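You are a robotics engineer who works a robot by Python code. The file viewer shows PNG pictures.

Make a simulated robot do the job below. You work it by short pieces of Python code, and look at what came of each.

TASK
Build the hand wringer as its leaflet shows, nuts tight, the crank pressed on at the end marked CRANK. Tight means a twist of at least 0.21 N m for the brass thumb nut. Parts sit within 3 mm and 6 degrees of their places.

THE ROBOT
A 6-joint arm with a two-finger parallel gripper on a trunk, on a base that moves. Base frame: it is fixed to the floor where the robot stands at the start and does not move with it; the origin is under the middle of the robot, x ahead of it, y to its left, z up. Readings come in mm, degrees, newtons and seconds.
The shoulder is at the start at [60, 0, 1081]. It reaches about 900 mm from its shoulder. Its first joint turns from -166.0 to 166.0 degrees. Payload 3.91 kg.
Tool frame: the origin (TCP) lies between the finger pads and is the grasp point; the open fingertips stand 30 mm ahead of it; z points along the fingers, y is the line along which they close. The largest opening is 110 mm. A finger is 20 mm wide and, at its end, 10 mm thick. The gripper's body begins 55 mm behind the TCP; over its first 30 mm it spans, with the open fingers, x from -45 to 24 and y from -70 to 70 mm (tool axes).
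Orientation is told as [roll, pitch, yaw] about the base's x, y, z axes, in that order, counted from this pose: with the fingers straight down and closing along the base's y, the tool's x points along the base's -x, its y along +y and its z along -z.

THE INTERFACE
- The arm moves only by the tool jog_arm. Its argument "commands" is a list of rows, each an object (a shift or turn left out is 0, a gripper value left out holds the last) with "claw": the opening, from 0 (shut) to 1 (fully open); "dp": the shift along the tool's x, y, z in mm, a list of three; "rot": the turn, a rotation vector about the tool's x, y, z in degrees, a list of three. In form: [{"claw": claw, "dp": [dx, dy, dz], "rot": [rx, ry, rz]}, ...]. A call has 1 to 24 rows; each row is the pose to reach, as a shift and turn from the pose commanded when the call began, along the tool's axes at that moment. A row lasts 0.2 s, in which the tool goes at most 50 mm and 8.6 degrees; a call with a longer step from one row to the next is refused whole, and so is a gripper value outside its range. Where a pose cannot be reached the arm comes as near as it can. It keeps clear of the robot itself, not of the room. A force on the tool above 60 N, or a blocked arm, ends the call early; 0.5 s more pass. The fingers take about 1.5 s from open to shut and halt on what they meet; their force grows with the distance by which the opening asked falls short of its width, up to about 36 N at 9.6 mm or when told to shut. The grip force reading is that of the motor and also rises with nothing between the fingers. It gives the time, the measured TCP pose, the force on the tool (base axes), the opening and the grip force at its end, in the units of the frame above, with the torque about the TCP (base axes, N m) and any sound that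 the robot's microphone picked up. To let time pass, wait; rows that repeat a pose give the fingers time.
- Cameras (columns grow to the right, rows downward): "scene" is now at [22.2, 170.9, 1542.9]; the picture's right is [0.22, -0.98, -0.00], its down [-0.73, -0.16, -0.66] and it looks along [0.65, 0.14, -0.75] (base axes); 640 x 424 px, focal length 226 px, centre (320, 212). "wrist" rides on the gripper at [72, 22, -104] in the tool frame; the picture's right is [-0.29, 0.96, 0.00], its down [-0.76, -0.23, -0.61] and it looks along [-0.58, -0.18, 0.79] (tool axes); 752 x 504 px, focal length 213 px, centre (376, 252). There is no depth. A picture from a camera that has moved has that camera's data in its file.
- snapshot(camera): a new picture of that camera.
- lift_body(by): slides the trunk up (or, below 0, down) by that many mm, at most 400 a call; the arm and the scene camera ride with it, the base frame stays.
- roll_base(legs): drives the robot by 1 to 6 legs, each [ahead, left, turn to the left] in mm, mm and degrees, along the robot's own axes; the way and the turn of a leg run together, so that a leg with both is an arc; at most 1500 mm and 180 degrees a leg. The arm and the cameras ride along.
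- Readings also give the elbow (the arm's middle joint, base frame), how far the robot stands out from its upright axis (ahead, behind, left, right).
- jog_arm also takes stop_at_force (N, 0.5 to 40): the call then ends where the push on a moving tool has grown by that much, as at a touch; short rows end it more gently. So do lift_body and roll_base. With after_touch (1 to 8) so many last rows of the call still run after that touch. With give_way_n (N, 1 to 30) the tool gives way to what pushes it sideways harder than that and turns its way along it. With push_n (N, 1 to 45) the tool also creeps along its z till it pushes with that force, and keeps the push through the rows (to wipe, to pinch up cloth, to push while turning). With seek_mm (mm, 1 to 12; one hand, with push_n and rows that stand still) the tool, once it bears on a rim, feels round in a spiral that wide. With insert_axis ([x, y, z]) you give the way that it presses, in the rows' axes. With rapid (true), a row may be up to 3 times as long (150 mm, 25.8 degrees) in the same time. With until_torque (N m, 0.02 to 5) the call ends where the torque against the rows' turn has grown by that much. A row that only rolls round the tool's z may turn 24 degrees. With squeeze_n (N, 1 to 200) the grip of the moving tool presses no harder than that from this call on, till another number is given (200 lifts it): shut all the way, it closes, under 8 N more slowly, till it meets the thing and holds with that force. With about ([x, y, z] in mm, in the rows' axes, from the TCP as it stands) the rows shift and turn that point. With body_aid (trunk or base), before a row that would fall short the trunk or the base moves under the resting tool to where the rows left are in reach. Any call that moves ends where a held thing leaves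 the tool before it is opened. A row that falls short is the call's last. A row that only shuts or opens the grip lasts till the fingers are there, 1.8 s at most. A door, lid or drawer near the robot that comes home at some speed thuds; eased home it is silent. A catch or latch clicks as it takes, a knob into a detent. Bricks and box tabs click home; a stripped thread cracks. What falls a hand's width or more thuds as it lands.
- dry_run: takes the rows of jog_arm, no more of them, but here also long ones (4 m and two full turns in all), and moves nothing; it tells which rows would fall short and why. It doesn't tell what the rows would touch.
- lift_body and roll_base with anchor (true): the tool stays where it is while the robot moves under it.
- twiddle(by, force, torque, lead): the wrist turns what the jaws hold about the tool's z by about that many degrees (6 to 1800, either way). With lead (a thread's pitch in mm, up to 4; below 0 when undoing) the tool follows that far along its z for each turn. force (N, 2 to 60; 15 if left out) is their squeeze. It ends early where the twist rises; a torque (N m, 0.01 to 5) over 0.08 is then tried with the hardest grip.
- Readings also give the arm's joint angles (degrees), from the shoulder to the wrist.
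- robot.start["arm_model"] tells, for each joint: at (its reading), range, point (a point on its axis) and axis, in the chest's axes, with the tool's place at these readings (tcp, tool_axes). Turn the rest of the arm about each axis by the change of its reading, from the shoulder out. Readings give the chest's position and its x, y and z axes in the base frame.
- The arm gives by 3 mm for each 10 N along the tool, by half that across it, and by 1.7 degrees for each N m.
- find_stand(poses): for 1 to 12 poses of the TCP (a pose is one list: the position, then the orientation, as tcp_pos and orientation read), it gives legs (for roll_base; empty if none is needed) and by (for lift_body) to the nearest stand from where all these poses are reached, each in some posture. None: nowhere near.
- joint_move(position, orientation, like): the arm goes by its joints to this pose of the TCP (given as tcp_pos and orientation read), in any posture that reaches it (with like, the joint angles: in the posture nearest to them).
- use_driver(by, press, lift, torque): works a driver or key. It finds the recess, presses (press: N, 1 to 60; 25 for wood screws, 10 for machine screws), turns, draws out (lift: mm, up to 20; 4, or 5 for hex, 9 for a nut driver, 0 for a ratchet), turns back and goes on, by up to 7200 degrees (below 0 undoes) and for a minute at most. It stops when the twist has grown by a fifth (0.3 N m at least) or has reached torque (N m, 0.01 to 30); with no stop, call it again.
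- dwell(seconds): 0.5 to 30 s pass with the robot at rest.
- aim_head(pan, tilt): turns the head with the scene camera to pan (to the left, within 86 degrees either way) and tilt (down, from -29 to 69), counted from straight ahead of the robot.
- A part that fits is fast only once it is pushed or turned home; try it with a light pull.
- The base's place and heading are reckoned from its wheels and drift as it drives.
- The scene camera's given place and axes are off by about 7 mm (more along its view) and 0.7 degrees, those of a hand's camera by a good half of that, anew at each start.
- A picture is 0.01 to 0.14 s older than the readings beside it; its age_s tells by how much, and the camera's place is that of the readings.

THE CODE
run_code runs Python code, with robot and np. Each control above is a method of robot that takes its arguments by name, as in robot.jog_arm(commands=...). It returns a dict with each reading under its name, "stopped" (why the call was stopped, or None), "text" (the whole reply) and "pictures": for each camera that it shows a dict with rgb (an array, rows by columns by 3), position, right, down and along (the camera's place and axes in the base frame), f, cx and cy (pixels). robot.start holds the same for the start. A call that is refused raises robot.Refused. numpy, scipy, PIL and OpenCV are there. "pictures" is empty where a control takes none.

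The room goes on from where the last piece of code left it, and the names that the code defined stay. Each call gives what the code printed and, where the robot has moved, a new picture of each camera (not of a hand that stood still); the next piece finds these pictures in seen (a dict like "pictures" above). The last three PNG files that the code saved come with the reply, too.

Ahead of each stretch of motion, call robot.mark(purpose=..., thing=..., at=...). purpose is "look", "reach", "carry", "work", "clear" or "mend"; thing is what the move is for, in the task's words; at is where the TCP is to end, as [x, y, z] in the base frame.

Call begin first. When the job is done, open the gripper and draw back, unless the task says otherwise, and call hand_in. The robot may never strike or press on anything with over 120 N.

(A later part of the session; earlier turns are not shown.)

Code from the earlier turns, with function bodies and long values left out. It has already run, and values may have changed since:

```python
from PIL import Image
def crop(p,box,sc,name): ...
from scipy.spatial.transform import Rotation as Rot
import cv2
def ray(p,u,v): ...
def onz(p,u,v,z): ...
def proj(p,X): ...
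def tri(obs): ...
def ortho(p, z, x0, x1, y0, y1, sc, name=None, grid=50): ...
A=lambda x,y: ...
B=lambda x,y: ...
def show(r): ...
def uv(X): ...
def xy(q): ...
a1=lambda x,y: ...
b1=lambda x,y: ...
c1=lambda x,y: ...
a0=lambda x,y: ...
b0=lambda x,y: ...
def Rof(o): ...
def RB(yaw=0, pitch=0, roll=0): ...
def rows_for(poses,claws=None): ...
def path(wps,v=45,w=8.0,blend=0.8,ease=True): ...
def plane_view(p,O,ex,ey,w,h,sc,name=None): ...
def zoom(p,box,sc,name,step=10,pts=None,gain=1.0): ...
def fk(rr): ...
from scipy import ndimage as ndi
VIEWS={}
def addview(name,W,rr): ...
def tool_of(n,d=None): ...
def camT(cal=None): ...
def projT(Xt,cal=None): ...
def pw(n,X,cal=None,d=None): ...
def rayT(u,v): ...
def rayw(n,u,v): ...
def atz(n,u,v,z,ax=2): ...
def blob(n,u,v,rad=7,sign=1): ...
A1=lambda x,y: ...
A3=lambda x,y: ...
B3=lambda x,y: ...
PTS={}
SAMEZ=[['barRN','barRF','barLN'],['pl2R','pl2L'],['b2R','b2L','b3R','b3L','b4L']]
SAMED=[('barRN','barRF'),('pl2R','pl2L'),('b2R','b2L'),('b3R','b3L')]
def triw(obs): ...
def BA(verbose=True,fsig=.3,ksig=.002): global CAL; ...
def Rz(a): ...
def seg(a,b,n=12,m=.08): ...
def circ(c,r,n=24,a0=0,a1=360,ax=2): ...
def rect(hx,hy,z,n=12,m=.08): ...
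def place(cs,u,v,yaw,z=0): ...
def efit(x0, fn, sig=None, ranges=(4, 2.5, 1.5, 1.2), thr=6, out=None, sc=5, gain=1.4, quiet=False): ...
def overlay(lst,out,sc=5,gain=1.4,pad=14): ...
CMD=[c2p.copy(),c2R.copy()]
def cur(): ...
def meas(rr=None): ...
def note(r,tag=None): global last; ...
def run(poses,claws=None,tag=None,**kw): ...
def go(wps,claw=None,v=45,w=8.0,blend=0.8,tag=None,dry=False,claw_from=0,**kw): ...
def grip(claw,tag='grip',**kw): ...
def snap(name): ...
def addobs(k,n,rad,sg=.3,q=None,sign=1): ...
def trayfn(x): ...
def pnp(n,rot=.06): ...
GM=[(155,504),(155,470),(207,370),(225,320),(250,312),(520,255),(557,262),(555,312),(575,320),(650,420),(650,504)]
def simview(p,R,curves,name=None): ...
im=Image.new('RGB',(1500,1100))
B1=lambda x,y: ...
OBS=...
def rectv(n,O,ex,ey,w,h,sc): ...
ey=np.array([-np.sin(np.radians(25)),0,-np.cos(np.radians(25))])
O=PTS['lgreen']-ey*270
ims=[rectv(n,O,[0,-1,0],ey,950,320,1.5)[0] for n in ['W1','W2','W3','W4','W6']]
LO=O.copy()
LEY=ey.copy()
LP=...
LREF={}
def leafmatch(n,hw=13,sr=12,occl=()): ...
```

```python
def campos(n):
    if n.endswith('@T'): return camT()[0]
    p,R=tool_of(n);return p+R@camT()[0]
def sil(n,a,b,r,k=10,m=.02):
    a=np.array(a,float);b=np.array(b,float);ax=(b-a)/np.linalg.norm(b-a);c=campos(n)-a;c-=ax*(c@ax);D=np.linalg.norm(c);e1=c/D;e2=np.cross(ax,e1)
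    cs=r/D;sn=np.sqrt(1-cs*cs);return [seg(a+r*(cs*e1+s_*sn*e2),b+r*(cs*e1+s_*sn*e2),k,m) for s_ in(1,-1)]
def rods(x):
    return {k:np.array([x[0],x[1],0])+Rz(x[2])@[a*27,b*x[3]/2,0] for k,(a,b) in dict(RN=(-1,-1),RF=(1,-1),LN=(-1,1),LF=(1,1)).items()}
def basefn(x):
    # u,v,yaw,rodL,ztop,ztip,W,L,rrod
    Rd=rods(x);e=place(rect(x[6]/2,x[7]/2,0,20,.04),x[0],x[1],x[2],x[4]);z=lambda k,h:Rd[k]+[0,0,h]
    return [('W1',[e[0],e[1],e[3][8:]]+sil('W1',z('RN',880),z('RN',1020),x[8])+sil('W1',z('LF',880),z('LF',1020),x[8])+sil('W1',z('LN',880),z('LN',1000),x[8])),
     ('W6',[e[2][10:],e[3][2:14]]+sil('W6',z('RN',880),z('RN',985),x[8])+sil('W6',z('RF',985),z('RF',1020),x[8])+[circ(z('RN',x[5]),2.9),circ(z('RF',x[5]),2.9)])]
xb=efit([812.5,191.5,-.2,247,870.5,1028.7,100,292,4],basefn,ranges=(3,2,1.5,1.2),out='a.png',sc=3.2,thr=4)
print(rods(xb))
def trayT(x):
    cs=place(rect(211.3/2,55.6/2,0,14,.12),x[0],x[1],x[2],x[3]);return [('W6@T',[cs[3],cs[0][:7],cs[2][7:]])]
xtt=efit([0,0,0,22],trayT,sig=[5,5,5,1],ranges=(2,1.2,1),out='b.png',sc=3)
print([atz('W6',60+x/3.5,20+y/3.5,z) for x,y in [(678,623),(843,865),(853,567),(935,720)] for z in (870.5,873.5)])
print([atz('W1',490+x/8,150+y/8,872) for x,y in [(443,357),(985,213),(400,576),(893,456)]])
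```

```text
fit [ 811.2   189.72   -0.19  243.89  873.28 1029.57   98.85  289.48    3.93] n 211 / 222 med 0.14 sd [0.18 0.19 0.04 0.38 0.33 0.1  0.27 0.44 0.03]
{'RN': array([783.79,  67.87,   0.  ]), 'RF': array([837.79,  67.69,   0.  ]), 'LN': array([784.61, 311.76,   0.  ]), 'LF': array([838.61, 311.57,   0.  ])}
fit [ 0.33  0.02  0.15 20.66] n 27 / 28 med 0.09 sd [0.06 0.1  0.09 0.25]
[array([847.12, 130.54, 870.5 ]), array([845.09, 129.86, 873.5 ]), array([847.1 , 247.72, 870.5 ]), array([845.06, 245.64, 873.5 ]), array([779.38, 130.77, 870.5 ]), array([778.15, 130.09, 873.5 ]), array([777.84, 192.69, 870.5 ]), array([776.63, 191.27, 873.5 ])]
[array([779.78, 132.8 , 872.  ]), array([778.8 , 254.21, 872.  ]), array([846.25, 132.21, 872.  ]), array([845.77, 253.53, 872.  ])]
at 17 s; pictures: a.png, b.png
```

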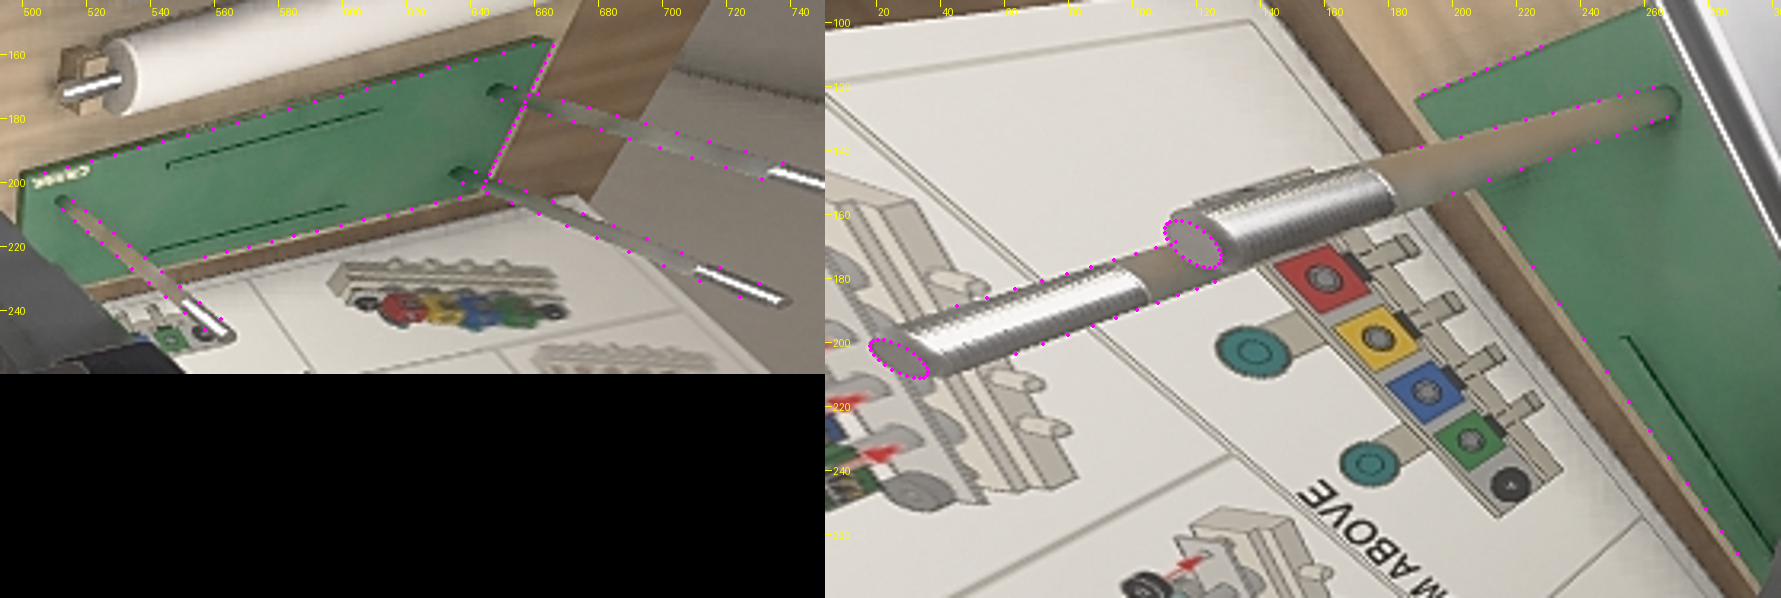

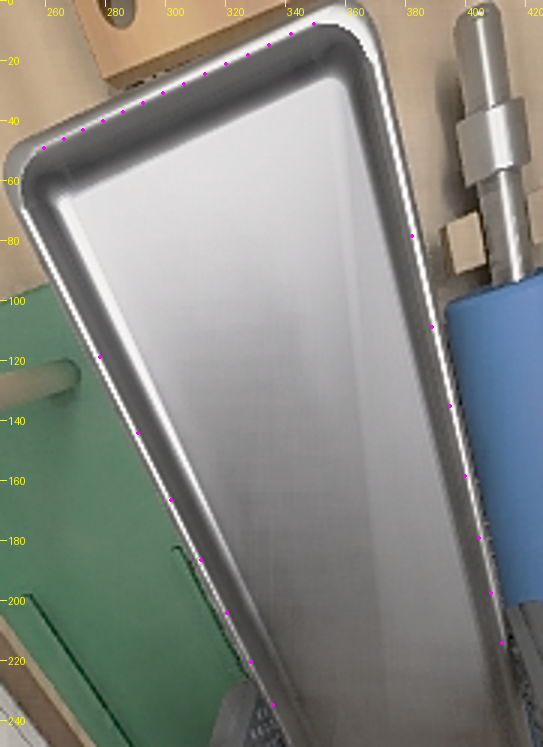

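```python
CMD[0]=CMD[0]+xy([-.3,.2,.6])
r=go([([735,190,995],RB(89.8)),([811.2,190,975],RB(89.8)),([811.2,190,916],RB(89.8))],v=[30,30,25],tag='tray above');snap('W7');print(tool_of('W7')[0])
zoom(VIEWS['W7'],(140,0,520,330),3.5,'b.png',20,gain=1.2);
```

```text
tray above t=19.3 uvz=[810.35 189.56 915.58] rpy=[ 0.17  0.08 89.79] err=[-0.85 -0.44 -0.42] F=[ 0.07  0.19 -1.8 ] T=[-0.03 -0.01 -0.01] open=59.6 gf=14.7 stop=None
[810.29 189.37 915.53]
at 19 s; pictures: scene, wrist, b.png
```

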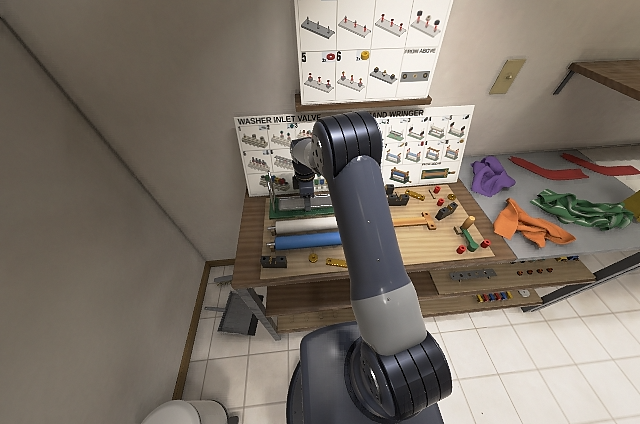

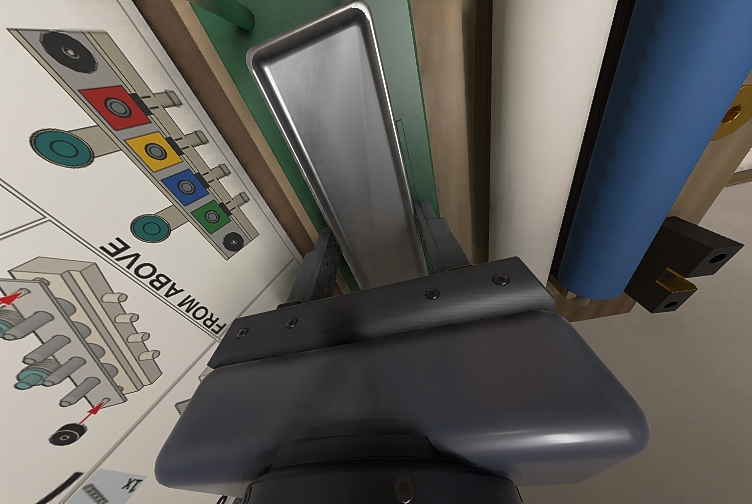

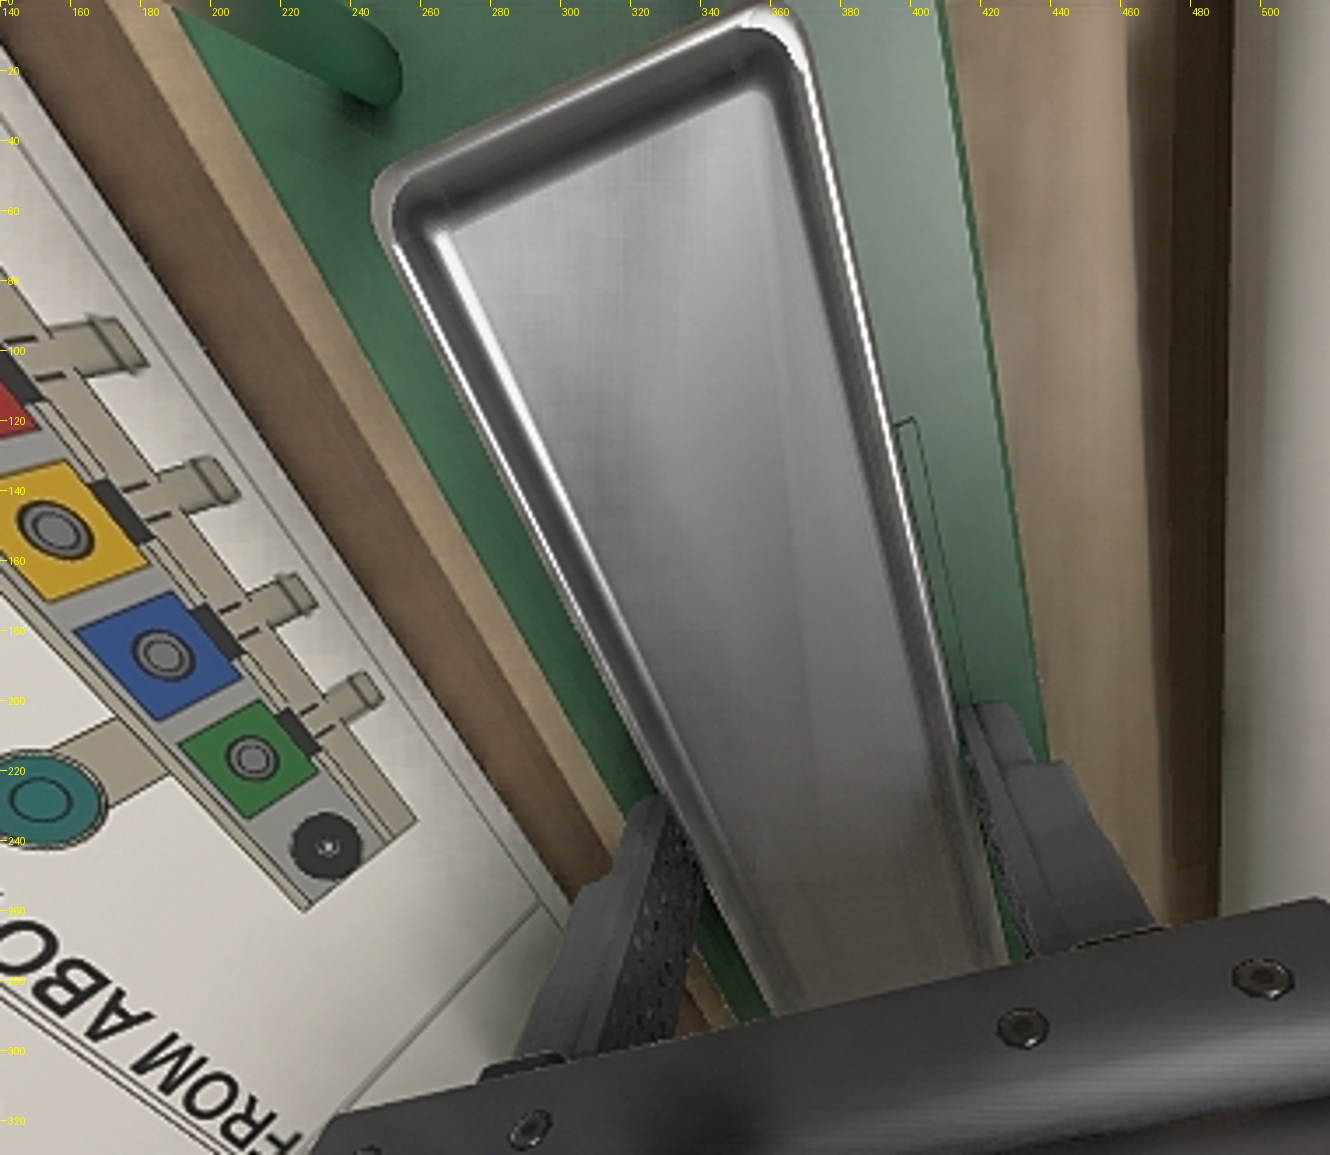

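```python
leafmatch('W7')
OBS.append(('lgreen','W7',212.2,216.8,.3));addobs('b1R','W7',14,q=(717.5,259));addobs('b1L','W7',9,q=(673,305))
PTS['b1L']=atz('W7',673,305,904.4);SAMEZ[2].append('b1L');SAMED.append(('b1R','b1L'))
BA(False);print(VIEWS['W7']['d'],tool_of('W7')[0],PTS['b1R'],PTS['b1L'],PTS['fb2L'])
def basefn2(x):
    Rd=rods(x);e=place(rect(x[6]/2,x[7]/2,0,40,.04),x[0],x[1],x[2],x[4]);z=lambda k,h:Rd[k]+[0,0,h]
    return basefn(x)+[('W7',[e[1][22:37],e[3][3:18],circ(z('RF',x[4]),4,8,90,220)])]
xb=efit(xb,basefn2,ranges=(2,1.5,1.2),out='a.png',sc=3.2,thr=4)
print(atz('W7',401,119.5,875.5),atz('W7',417.5,200,875.5))
```

```text
W7 5
b1R W7 [717.9 258.5] [ 0.4 -0.5]
b1L W7 [670.9 304.8] [-2.1 -0.2]
CAL [5.149, 0.574, -4.658, -0.676, 0.195, 0.138, -0.033, -0.0] sd [0.423, 0.34, 0.646, 0.053, 0.06, 0.07, 0.253, 0.001] cost 19.981976666491526 115
[ 0.18  0.03  0.2   0.01  0.01 -0.01] [810.47 189.4  915.73] [573.26 282.46 904.43] [579.87 336.17 904.41] [ 783.16 -115.71  860.55]
fit [ 811.14  189.72   -0.15  243.9   873.22 1029.36   98.29  289.42    3.94] n 247 / 260 med 0.1 sd [0.08 0.13 0.03 0.26 0.23 0.04 0.17 0.31 0.03]
[775.8  129.86 875.5 ] [775.76 183.24 875.5 ]
at 19 s; pictures: none, as the robot has not moved
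```

```python
CMD[0]=CMD[0]+xy([-.6,-.5,-.2])
r=go([([811.1,190,909],RB(89.85)),([811.1,190,902],RB(89.85))],v=[5,2],blend=.3,tag='tray down',stop_at_force=3)
```

```text
tray down t=20.5 uvz=[811.83 190.14 910.52] rpy=[ 0.22  0.08 89.74] err=[0.73 0.14 8.52] F=[-0.39  0.91 -1.1 ] T=[0.   0.01 0.  ] open=59.6 gf=13.9 stop=stopped in row 4: the force on the tool changed by as much as was asked; the commanded pose now lies on the row's line, as far along as the tool got
    ["stopped in row 4: the force on the tool changed by as much as was asked; the commanded pose now lies on the row's line, as far along as the tool got"]
at 21 s; pictures: scene, wrist
```

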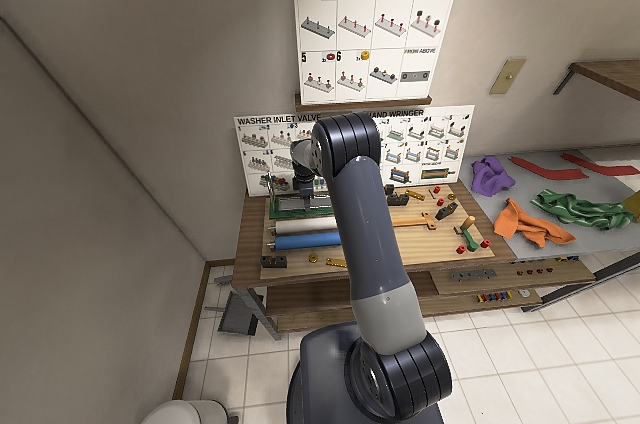

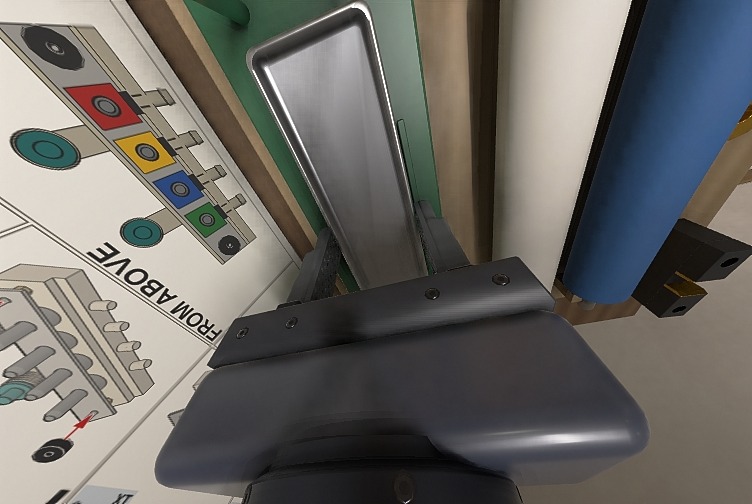

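```python
r=go([([811.3,190,902],RB(89.85))],v=1.5,blend=.3,tag='tray down',stop_at_force=5)
```

```text
tray down t=21.7 uvz=[811.75 190.22 910.69] rpy=[ 0.12  0.02 89.79] err=[0.45 0.22 8.69] F=[-0.39 -0.17  0.  ] T=[ 0.05 -0.04  0.01] open=59.6 gf=13.4 stop=stopped in row 3: the force on the tool changed by as much as was asked; the commanded pose now lies on the row's line, as far along as the tool got
    ["stopped in row 3: the force on the tool changed by as much as was asked; the commanded pose now lies on the row's line, as far along as the tool got"]
at 22 s; pictures: scene, wrist
```

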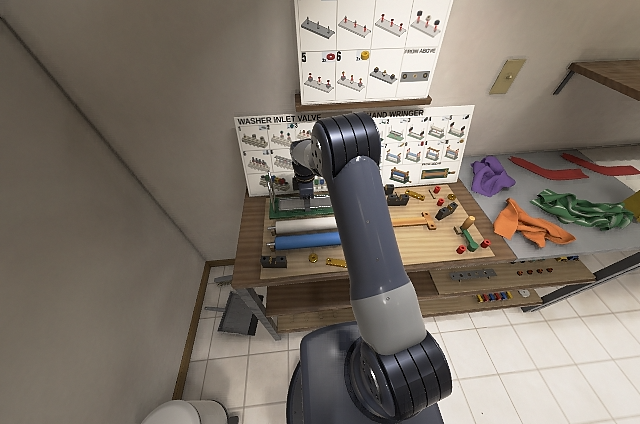

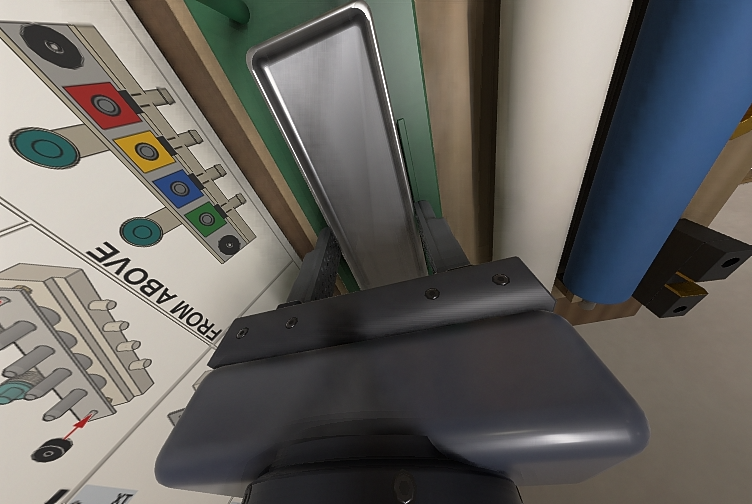

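```python
snap('W8');leafmatch('W8');d=pnp('W8');VIEWS['W8']['d']=d;print(tool_of('W8')[0])
im=Image.new('RGB',(1500,1000))
im.paste(zoom(VIEWS['W8'],(380,105,440,225),8,None,gain=1.5),(0,0))
im.paste(zoom(VIEWS['W6'],(245,175,335,275),10,None,gain=1.5),(500,0));im.save('a.png')
zoom(VIEWS['W8'],(270,130,380,300),6,'b.png',gain=1.8);
```

```text
W8 4
[811.21 190.36 910.05]
at 22 s; pictures: a.png, b.png
```

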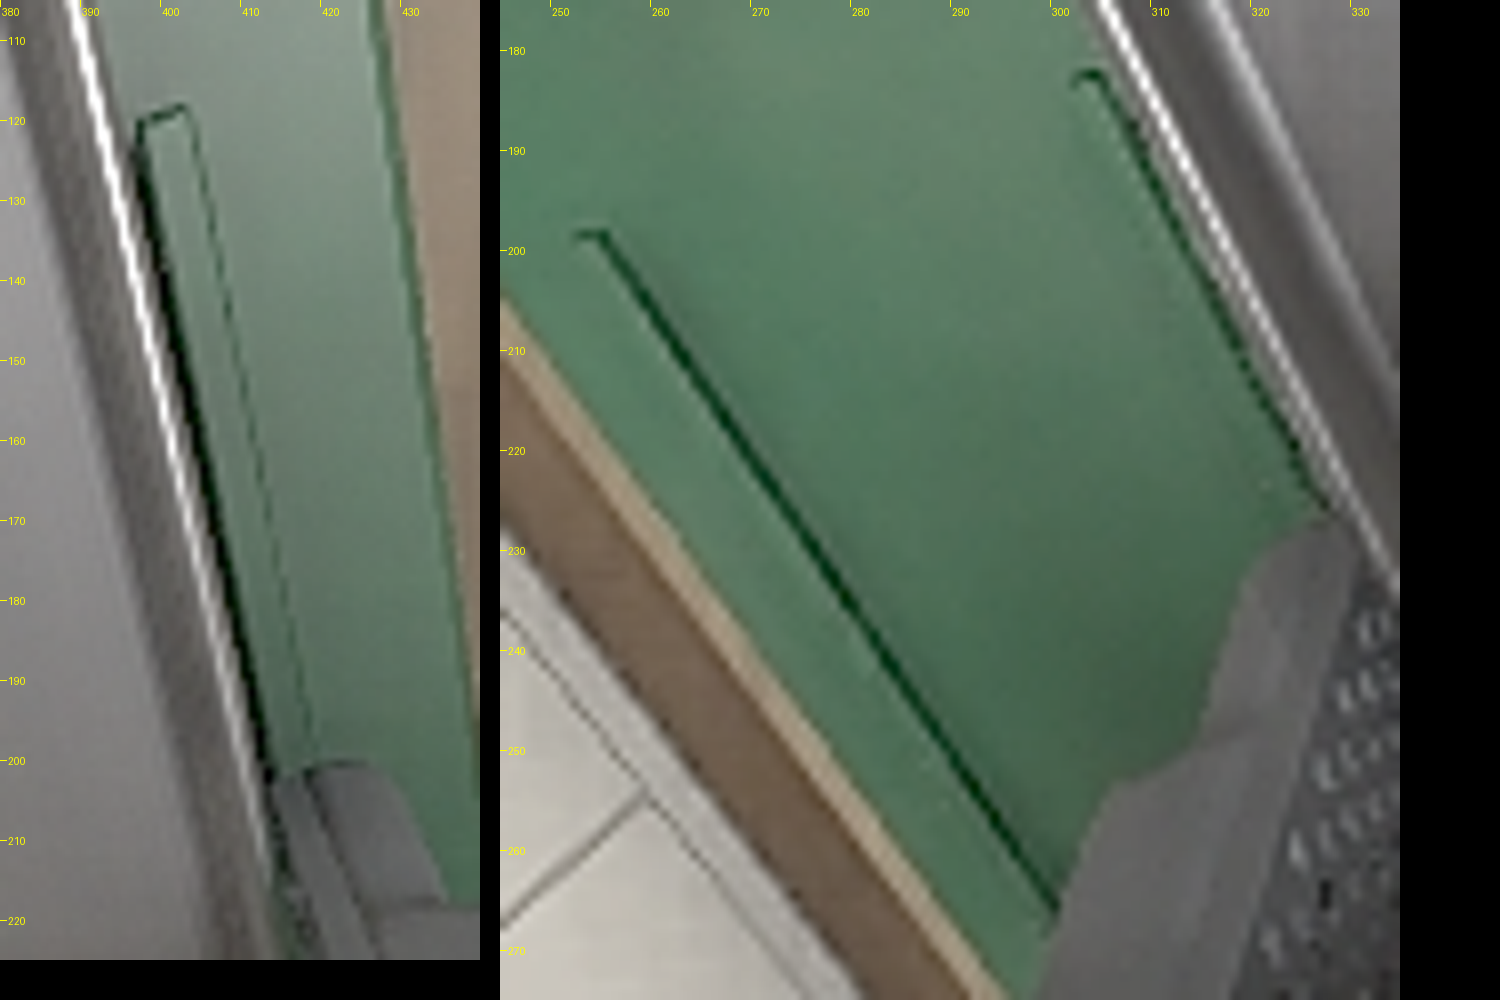

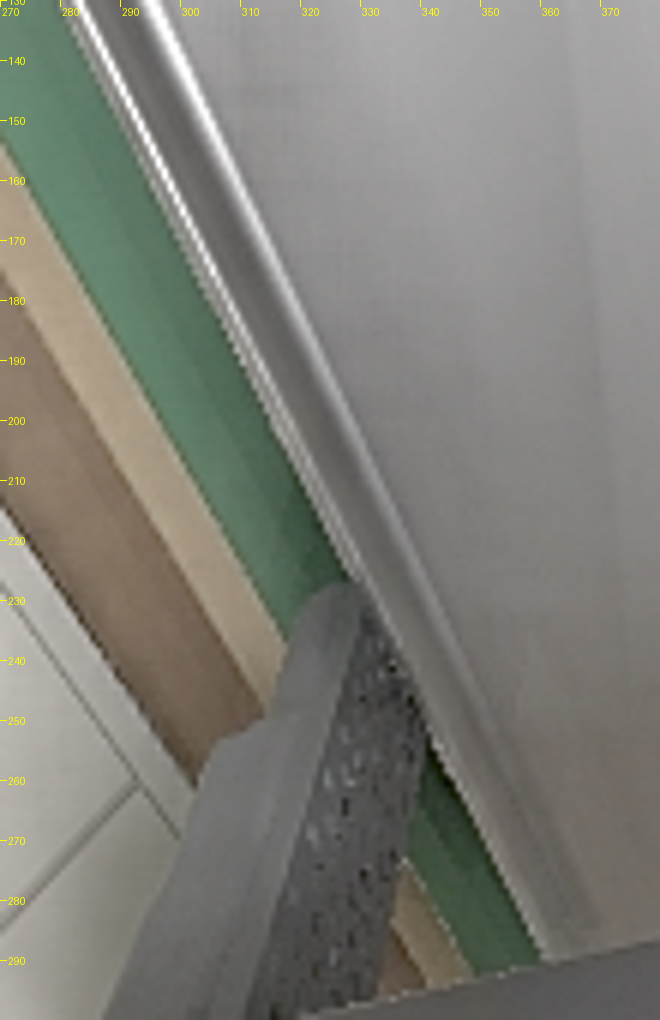

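```python
CMD[0]=xy([811.3,190.2,910.4])
def tcp_for(G,R,gz=20): return np.array(G,float)-gz*uv(R[:,2])
Gb=(PTS['b1R']+PTS['b1L'])/2-[0,0,10];Rg=RB(-7,-40)
pre=tcp_for(Gb,Rg,20+50)
wp=[([811.3,190.2,975],RB(89.8)),([690,215,1005],RB(78)),(pre+[-10,-10,25],RB(0,-38)),(pre,Rg)]
go(wp,dry=True)
for q,R_ in [([811.5,311.7,906],RB(89.85,-40)),([811.5,311.7,1075],RB(89.85,-40)),([810.8,67.8,906],RB(89.85,-40)),([810.8,67.8,1075],RB(89.85,-40))]:
    print(robot.dry_run(commands=rows_for([(xy(tcp_for(q,R_)),R_)]))['text'])
robot.mark(purpose='clear',thing='drip tray',at=list(xy([811,190,975])))
r=grip(.66,squeeze_n=200);snap('W9')
zoom(VIEWS['W9'],(220,0,470,300),3.5,'b.png',20,gain=1.4);
```

```text
18 every row is in reach
every row is in reach
every row is in reach
every row is in reach
every row is in reach
grip t=22.2 uvz=[812.18 190.11 910.98] rpy=[ 0.12  0.07 89.79] err=[ 0.88 -0.09  0.58] F=[ 0.04 -0.45  0.2 ] T=[0.01 0.03 0.01] open=72.9 gf=0.0 stop=None
    ['mean force: [-0.11, -0.04, -0.1]']
at 22 s; pictures: scene, wrist, b.png
```

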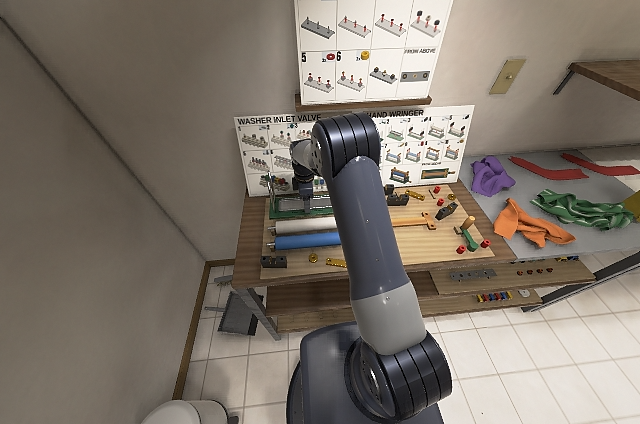

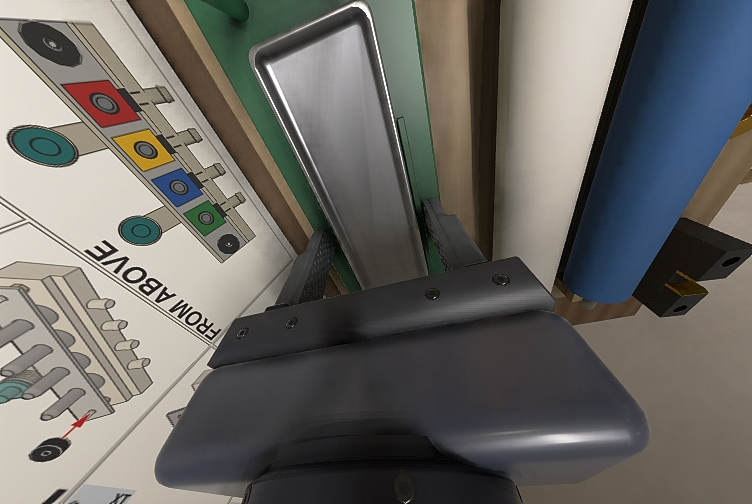

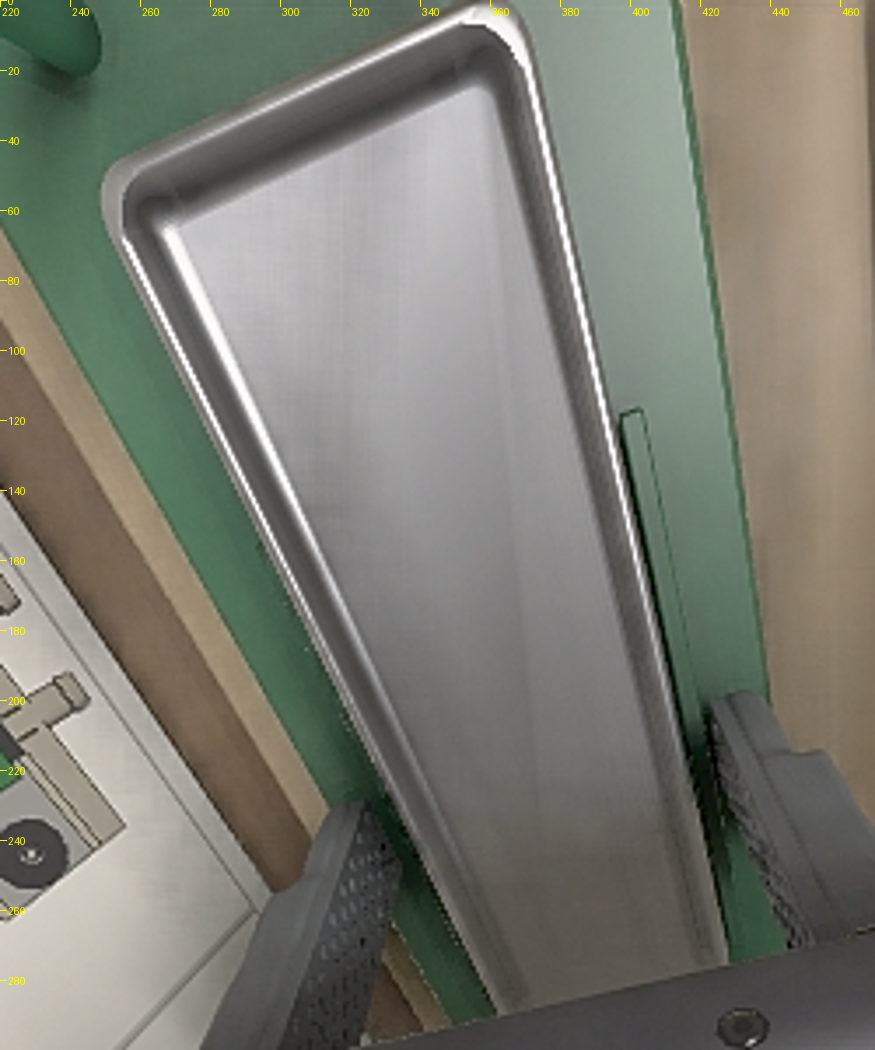

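```python
leafmatch('W9');VIEWS['W9']['d']=pnp('W9');print(tool_of('W9')[0])
def trayV(n):
    def f(x):
        cs=[c@Rot.from_euler('xy',x[4:6],degrees=True).as_matrix().T for c in rect(211.3/2,55.6/2,0,40,.05)]
        cs=place(cs,x[0],x[1],x[2],x[3]);return [(n+'@T',[cs[3],cs[0][:26],cs[2][14:]])]
    return f
for n in ['W5','W6','W7','W8','W9']: efit([.3,0,0,20.7,0,0],trayV(n),sig=[5,5,5,5,.01,.01],ranges=(2,1.2,1),out='a.png',sc=3)
# ribs: near rib top outline in several views
def ribfn(x):
    out=[]
    for n in ['W8','W9']: out.append((n,[seg((x[0],132,x[2]),(x[0],180,x[2]))]))
    return out
print(triw([('W8',403.3,118.2),('W7',401,119.5),('W6',304.5,182.3)]))
for z in (876,878,880): print(z,atz('W8',403.3,118.2,z),atz('W8',397.3,120,z),atz('W6',304.3,182.3,z),atz('W6',302.3,183,z),atz('W6',255.2,198.3,z),atz('W1',545.4,195.8,z))
```

```text
W9 4
[811.34 191.22 910.05]
fit [ 0.19  0.13  0.03 20.43  0.    0.  ] n 87 / 92 med 0.1 sd [0.03 0.05 0.04 0.13 0.01 0.01]
fit [ 0.34  0.24 -0.02 20.46  0.    0.  ] n 84 / 92 med 0.13 sd [0.03 0.06 0.05 0.13 0.01 0.01]
fit [ 0.39  0.41 -0.12 20.42  0.    0.  ] n 84 / 92 med 0.06 sd [0.03 0.06 0.04 0.14 0.01 0.01]
fit [ 0.38  0.39 -0.1  20.4   0.    0.  ] n 84 / 92 med 0.06 sd [0.03 0.06 0.04 0.13 0.01 0.01]
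fit [ 0.68  0.62 -0.03 21.25 -0.   -0.  ] n 83 / 92 med 0.09 sd [0.04 0.06 0.05 0.14 0.01 0.01]
[775.83 129.77 876.95]
876 [775.67 129.87 876.  ] [779.15 129.7  876.  ] [776.42 130.   876.  ] [779.   130.06 876.  ] [841.65 130.15 876.  ] [779.74 130.48 876.  ]
878 [775.85 129.63 878.  ] [779.29 129.47 878.  ] [775.61 129.54 878.  ] [778.16 129.6  878.  ] [840.31 129.68 878.  ] [778.45 129.09 878.  ]
880 [776.03 129.4  880.  ] [779.42 129.24 880.  ] [774.8  129.08 880.  ] [777.33 129.14 880.  ] [838.97 129.22 880.  ] [777.17 127.7  880.  ]
at 22 s; pictures: a.png
```

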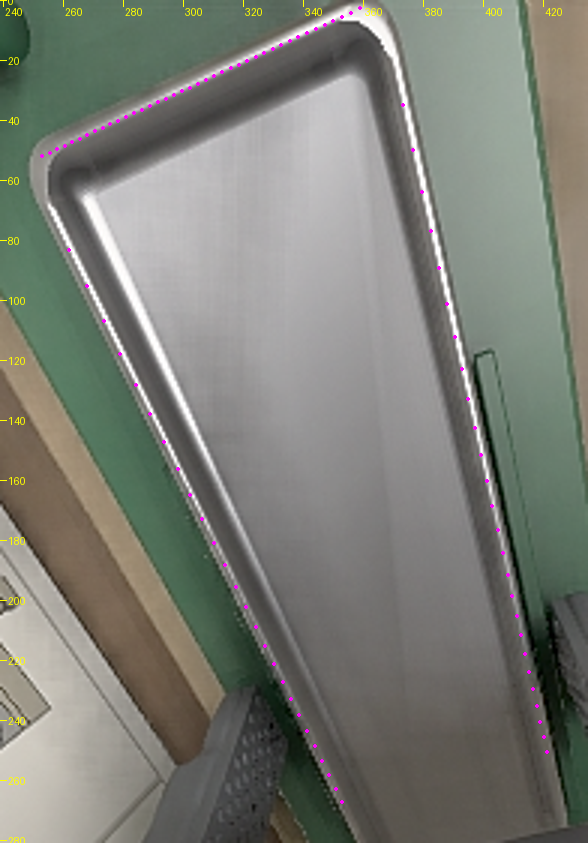

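```python
Rd=rods(xb)
def footfn(n,k,a0,a1):
    return lambda x:[(n,[circ(Rd[k]+[0,0,x[0]],4,12,a0,a1)])]
for n,k in [('W6','RN'),('W7','RF'),('W8','RF'),('W1','RN'),('W1','LF'),('W1','LN')]:
    c=campos(n)-Rd[k];a=np.degrees(np.arctan2(c[1],c[0]))
    efit([875],footfn(n,k,a-50,a+50),ranges=(3,2,1.5),thr=3)
efit([.3,0,0,20.7,0,0],trayV('W9'),sig=[5,5,5,5,5,.01],ranges=(2,1.2,1));efit([.3,0,0,20.7,0,0],trayV('W8'),sig=[5,5,5,5,5,.01],ranges=(2,1.2,1))
im=Image.new('RGB',(1500,900))
pts=lambda n,k:np.vstack([pw(n,circ(Rd[k]+[0,0,z],4,16)) for z in (873,877)])
im.paste(zoom(VIEWS['W7'],(215,0,275,50),12,None,pts=pts('W7','RF'),gain=1.8),(0,0))
im.paste(zoom(VIEWS['W6'],(240,105,285,145),15,None,pts=pts('W6','RN'),gain=1.6),(750,0));im.save('a.png')
zoom(VIEWS['W0'],(640,190,752,260),12,'b.png',gain=1.5);
```

```text
fit [873.92] n 12 / 12 med 0.06 sd [0.25]
fit [874.13] n 12 / 12 med 0.44 sd [0.16]
fit [873.74] n 11 / 12 med 0.6 sd [0.2]
fit [874.22] n 12 / 12 med 0.0 sd [0.3]
fit [874.13] n 12 / 12 med 0.03 sd [0.2]
fit [874.47] n 12 / 12 med 0.0 sd [0.18]
fit [ 0.01 -0.33  0.9  18.16 -4.35 -0.  ] n 88 / 92 med 0.14 sd [0.07 0.07 0.06 0.29 0.41 0.01]
fit [ 0.42  0.46 -0.15 20.59  0.52 -0.  ] n 86 / 92 med 0.03 sd [0.05 0.08 0.06 0.19 0.4  0.01]
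at 22 s; pictures: a.png, b.png
```

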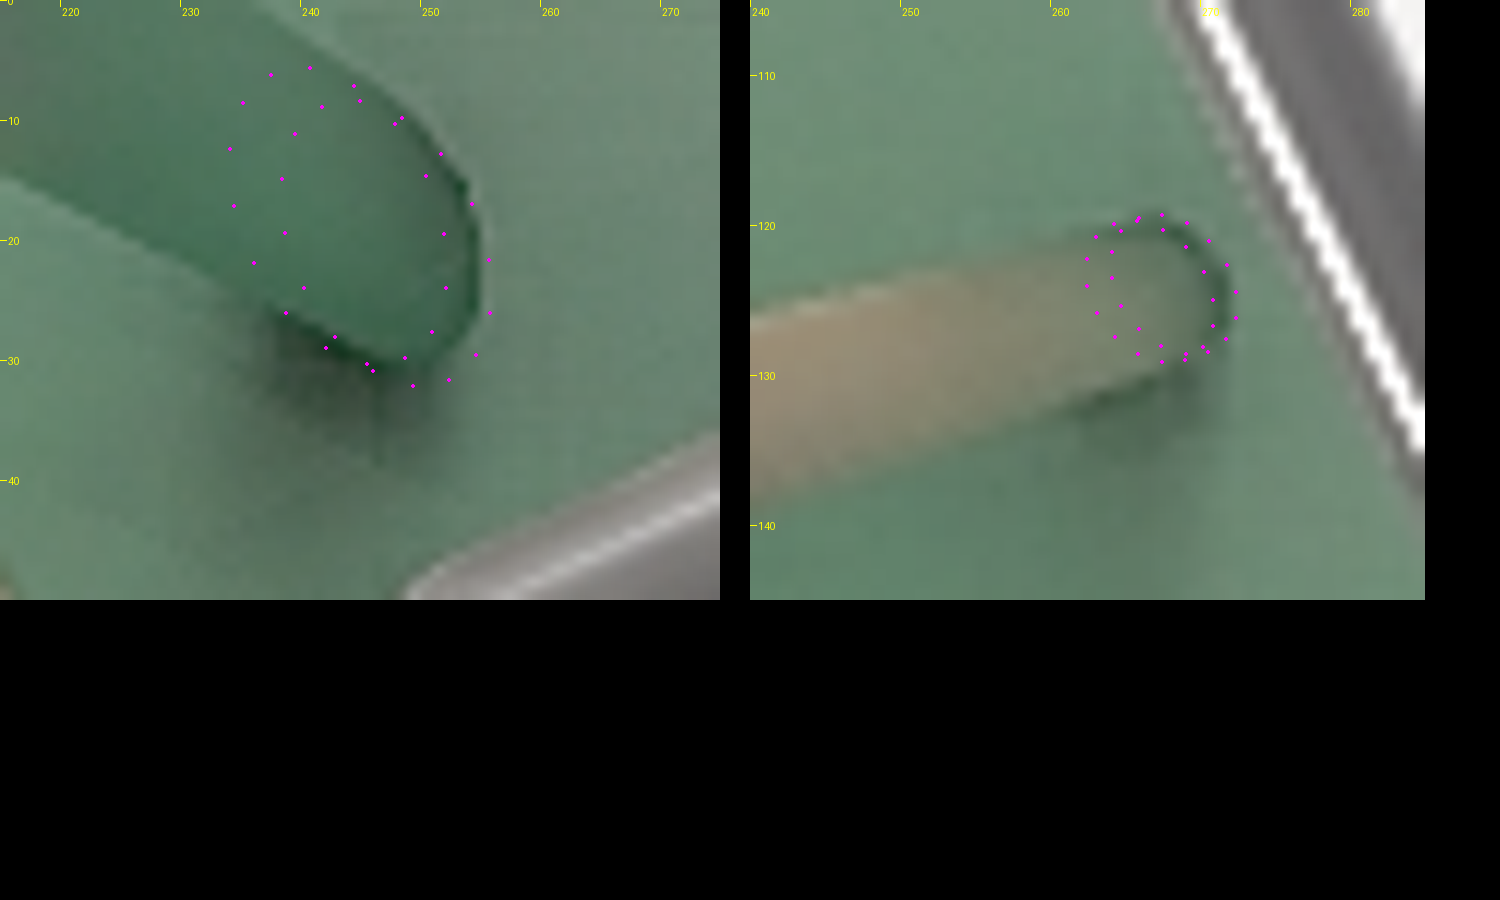

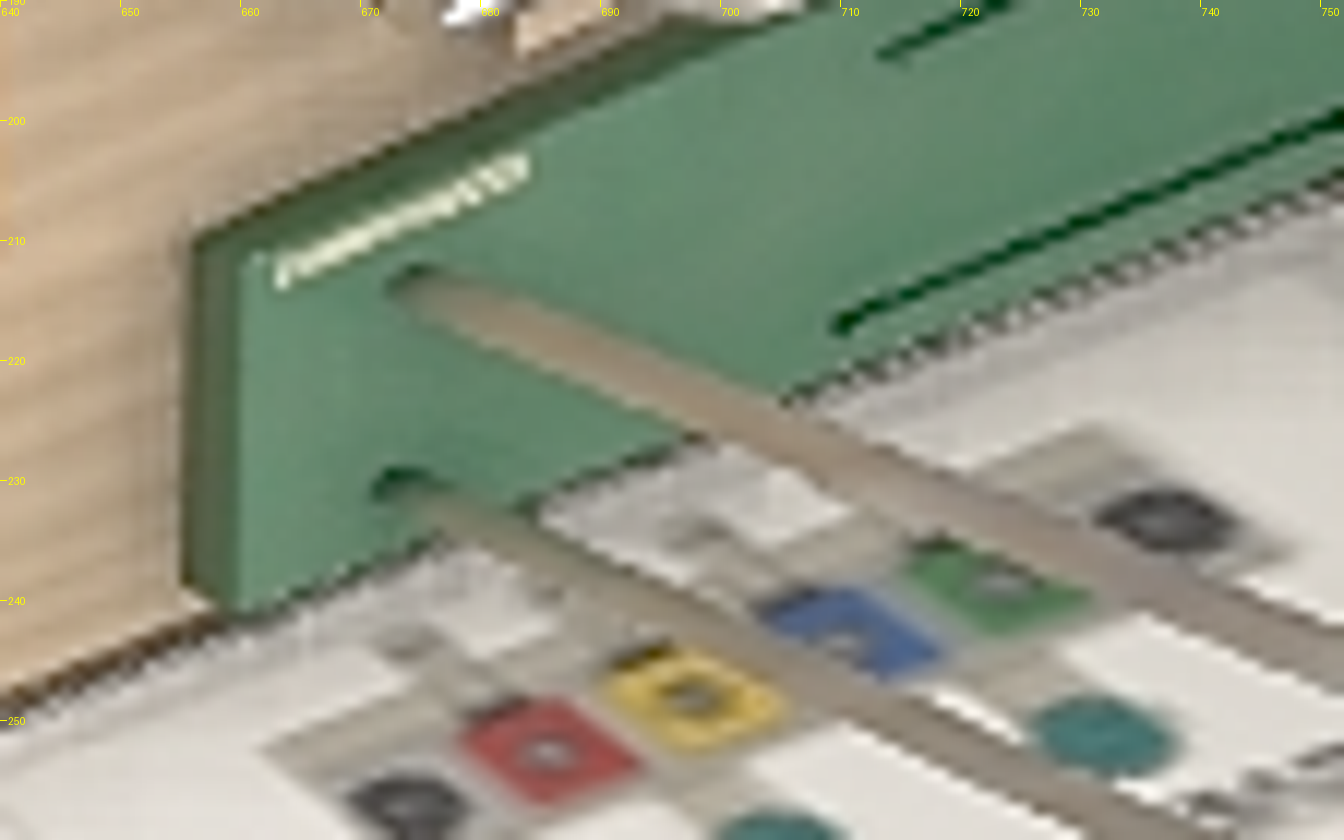

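```python
g8=VIEWS['W8']['rgb'].mean(2);g9=VIEWS['W9']['rgb'].mean(2);g9=g9*g8[:250].mean()/g9[:250].mean()
an=np.clip(np.dstack([g8,g9,g9]),0,255).astype(np.uint8)
zoom({'rgb':an},(230,0,450,300),4,'a.png',20,gain=1.3)
def flow(a,b,x,y,h=9):
    p,st,_=cv2.calcOpticalFlowPyrLK(np.clip(a,0,255).astype(np.uint8),np.clip(b,0,255).astype(np.uint8),np.float32([[x,y]]),None,winSize=(2*h+1,2*h+1),maxLevel=1);return p[0]-[x,y]
for nm,q in [('rim corner far',(256,57)),('floor corner far',(266,64)),('rim corner near',(360,12)),('floor corner near',(355,26)),('rib end',(403,119)),('rod foot',(244,18)),('leaf',(205,219))]: print(nm,flow(g8,g9,*q,5))
def prof(g,p0,p1):
    t=np.linspace(0,1,int(np.hypot(*np.subtract(p1,p0))*4)+1);return ndi.map_coordinates(g,[p0[1]+t*(p1[1]-p0[1])-.5,p0[0]+t*(p1[0]-p0[0])-.5],order=3)
for nm,p0,p1 in [('far rim y100',(262,100),(274,100)),('far rim y200',(311,200),(323,200)),('far floor y100',(276,100),(292,100)),('near rim y60',(372,60),(386,60)),('near rim y150',(391,150),(404,150)),('end far',(275,32),(275,46)),('end near',(340,4),(340,18))]:
    print(nm,prof(g8,p0,p1).argmax()/4,prof(g9,p0,p1).argmax()/4)
```

```text
rim corner far [ 2.79 -2.02]
floor corner far [ 2.26 -1.99]
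rim corner near [ 0.26 -0.94]
floor corner near [ 0.55 -1.07]
rib end [-0.24 -1.52]
rod foot [-0.97 -2.17]
leaf [-0.76 -1.15]
far rim y100 6.0 9.25
far rim y200 7.25 9.5
far floor y100 4.75 8.25
near rim y60 7.0 8.0
near rim y150 8.5 8.5
end far 9.5 8.75
end near 7.25 6.5
at 22 s; pictures: a.png
```

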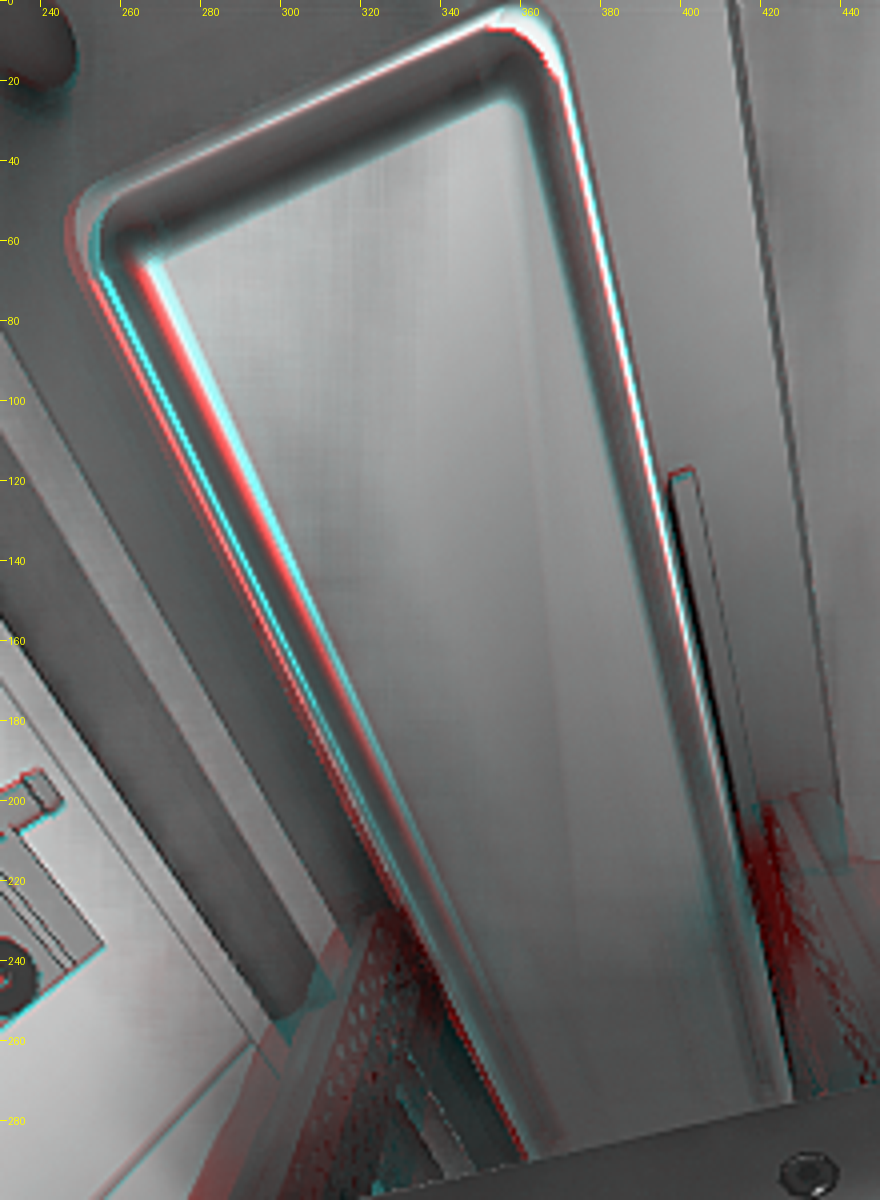

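```python
CMD[0]=xy([811.5,190.6,910.3])
robot.mark(purpose='reach',thing='first lower bearing block',at=list(xy(tcp_for(Gb,Rg))))
r=go(wp,claw=.9,claw_from=4,v=[30,42,42,25],tag='pre b1');snap('W10');print(r['joint angles'])
zoom(VIEWS['W10'],(220,80,560,320),4,'b.png',20,gain=1.6);
```

```text
pre b1 t=26.4 uvz=[530.5  313.08 946.86] rpy=[  0.21 -39.83  -7.08] err=[-1.41 -1.72 -1.18] F=[ 0.56 -0.22  0.1 ] T=[-0.01 -0.01 -0.03] open=98.8 gf=0.0 stop=None
[-62.6, 30.1, 0.0, 119.8, -72.4, 39.0, 132.1]
at 26 s; pictures: scene, wrist, b.png
```

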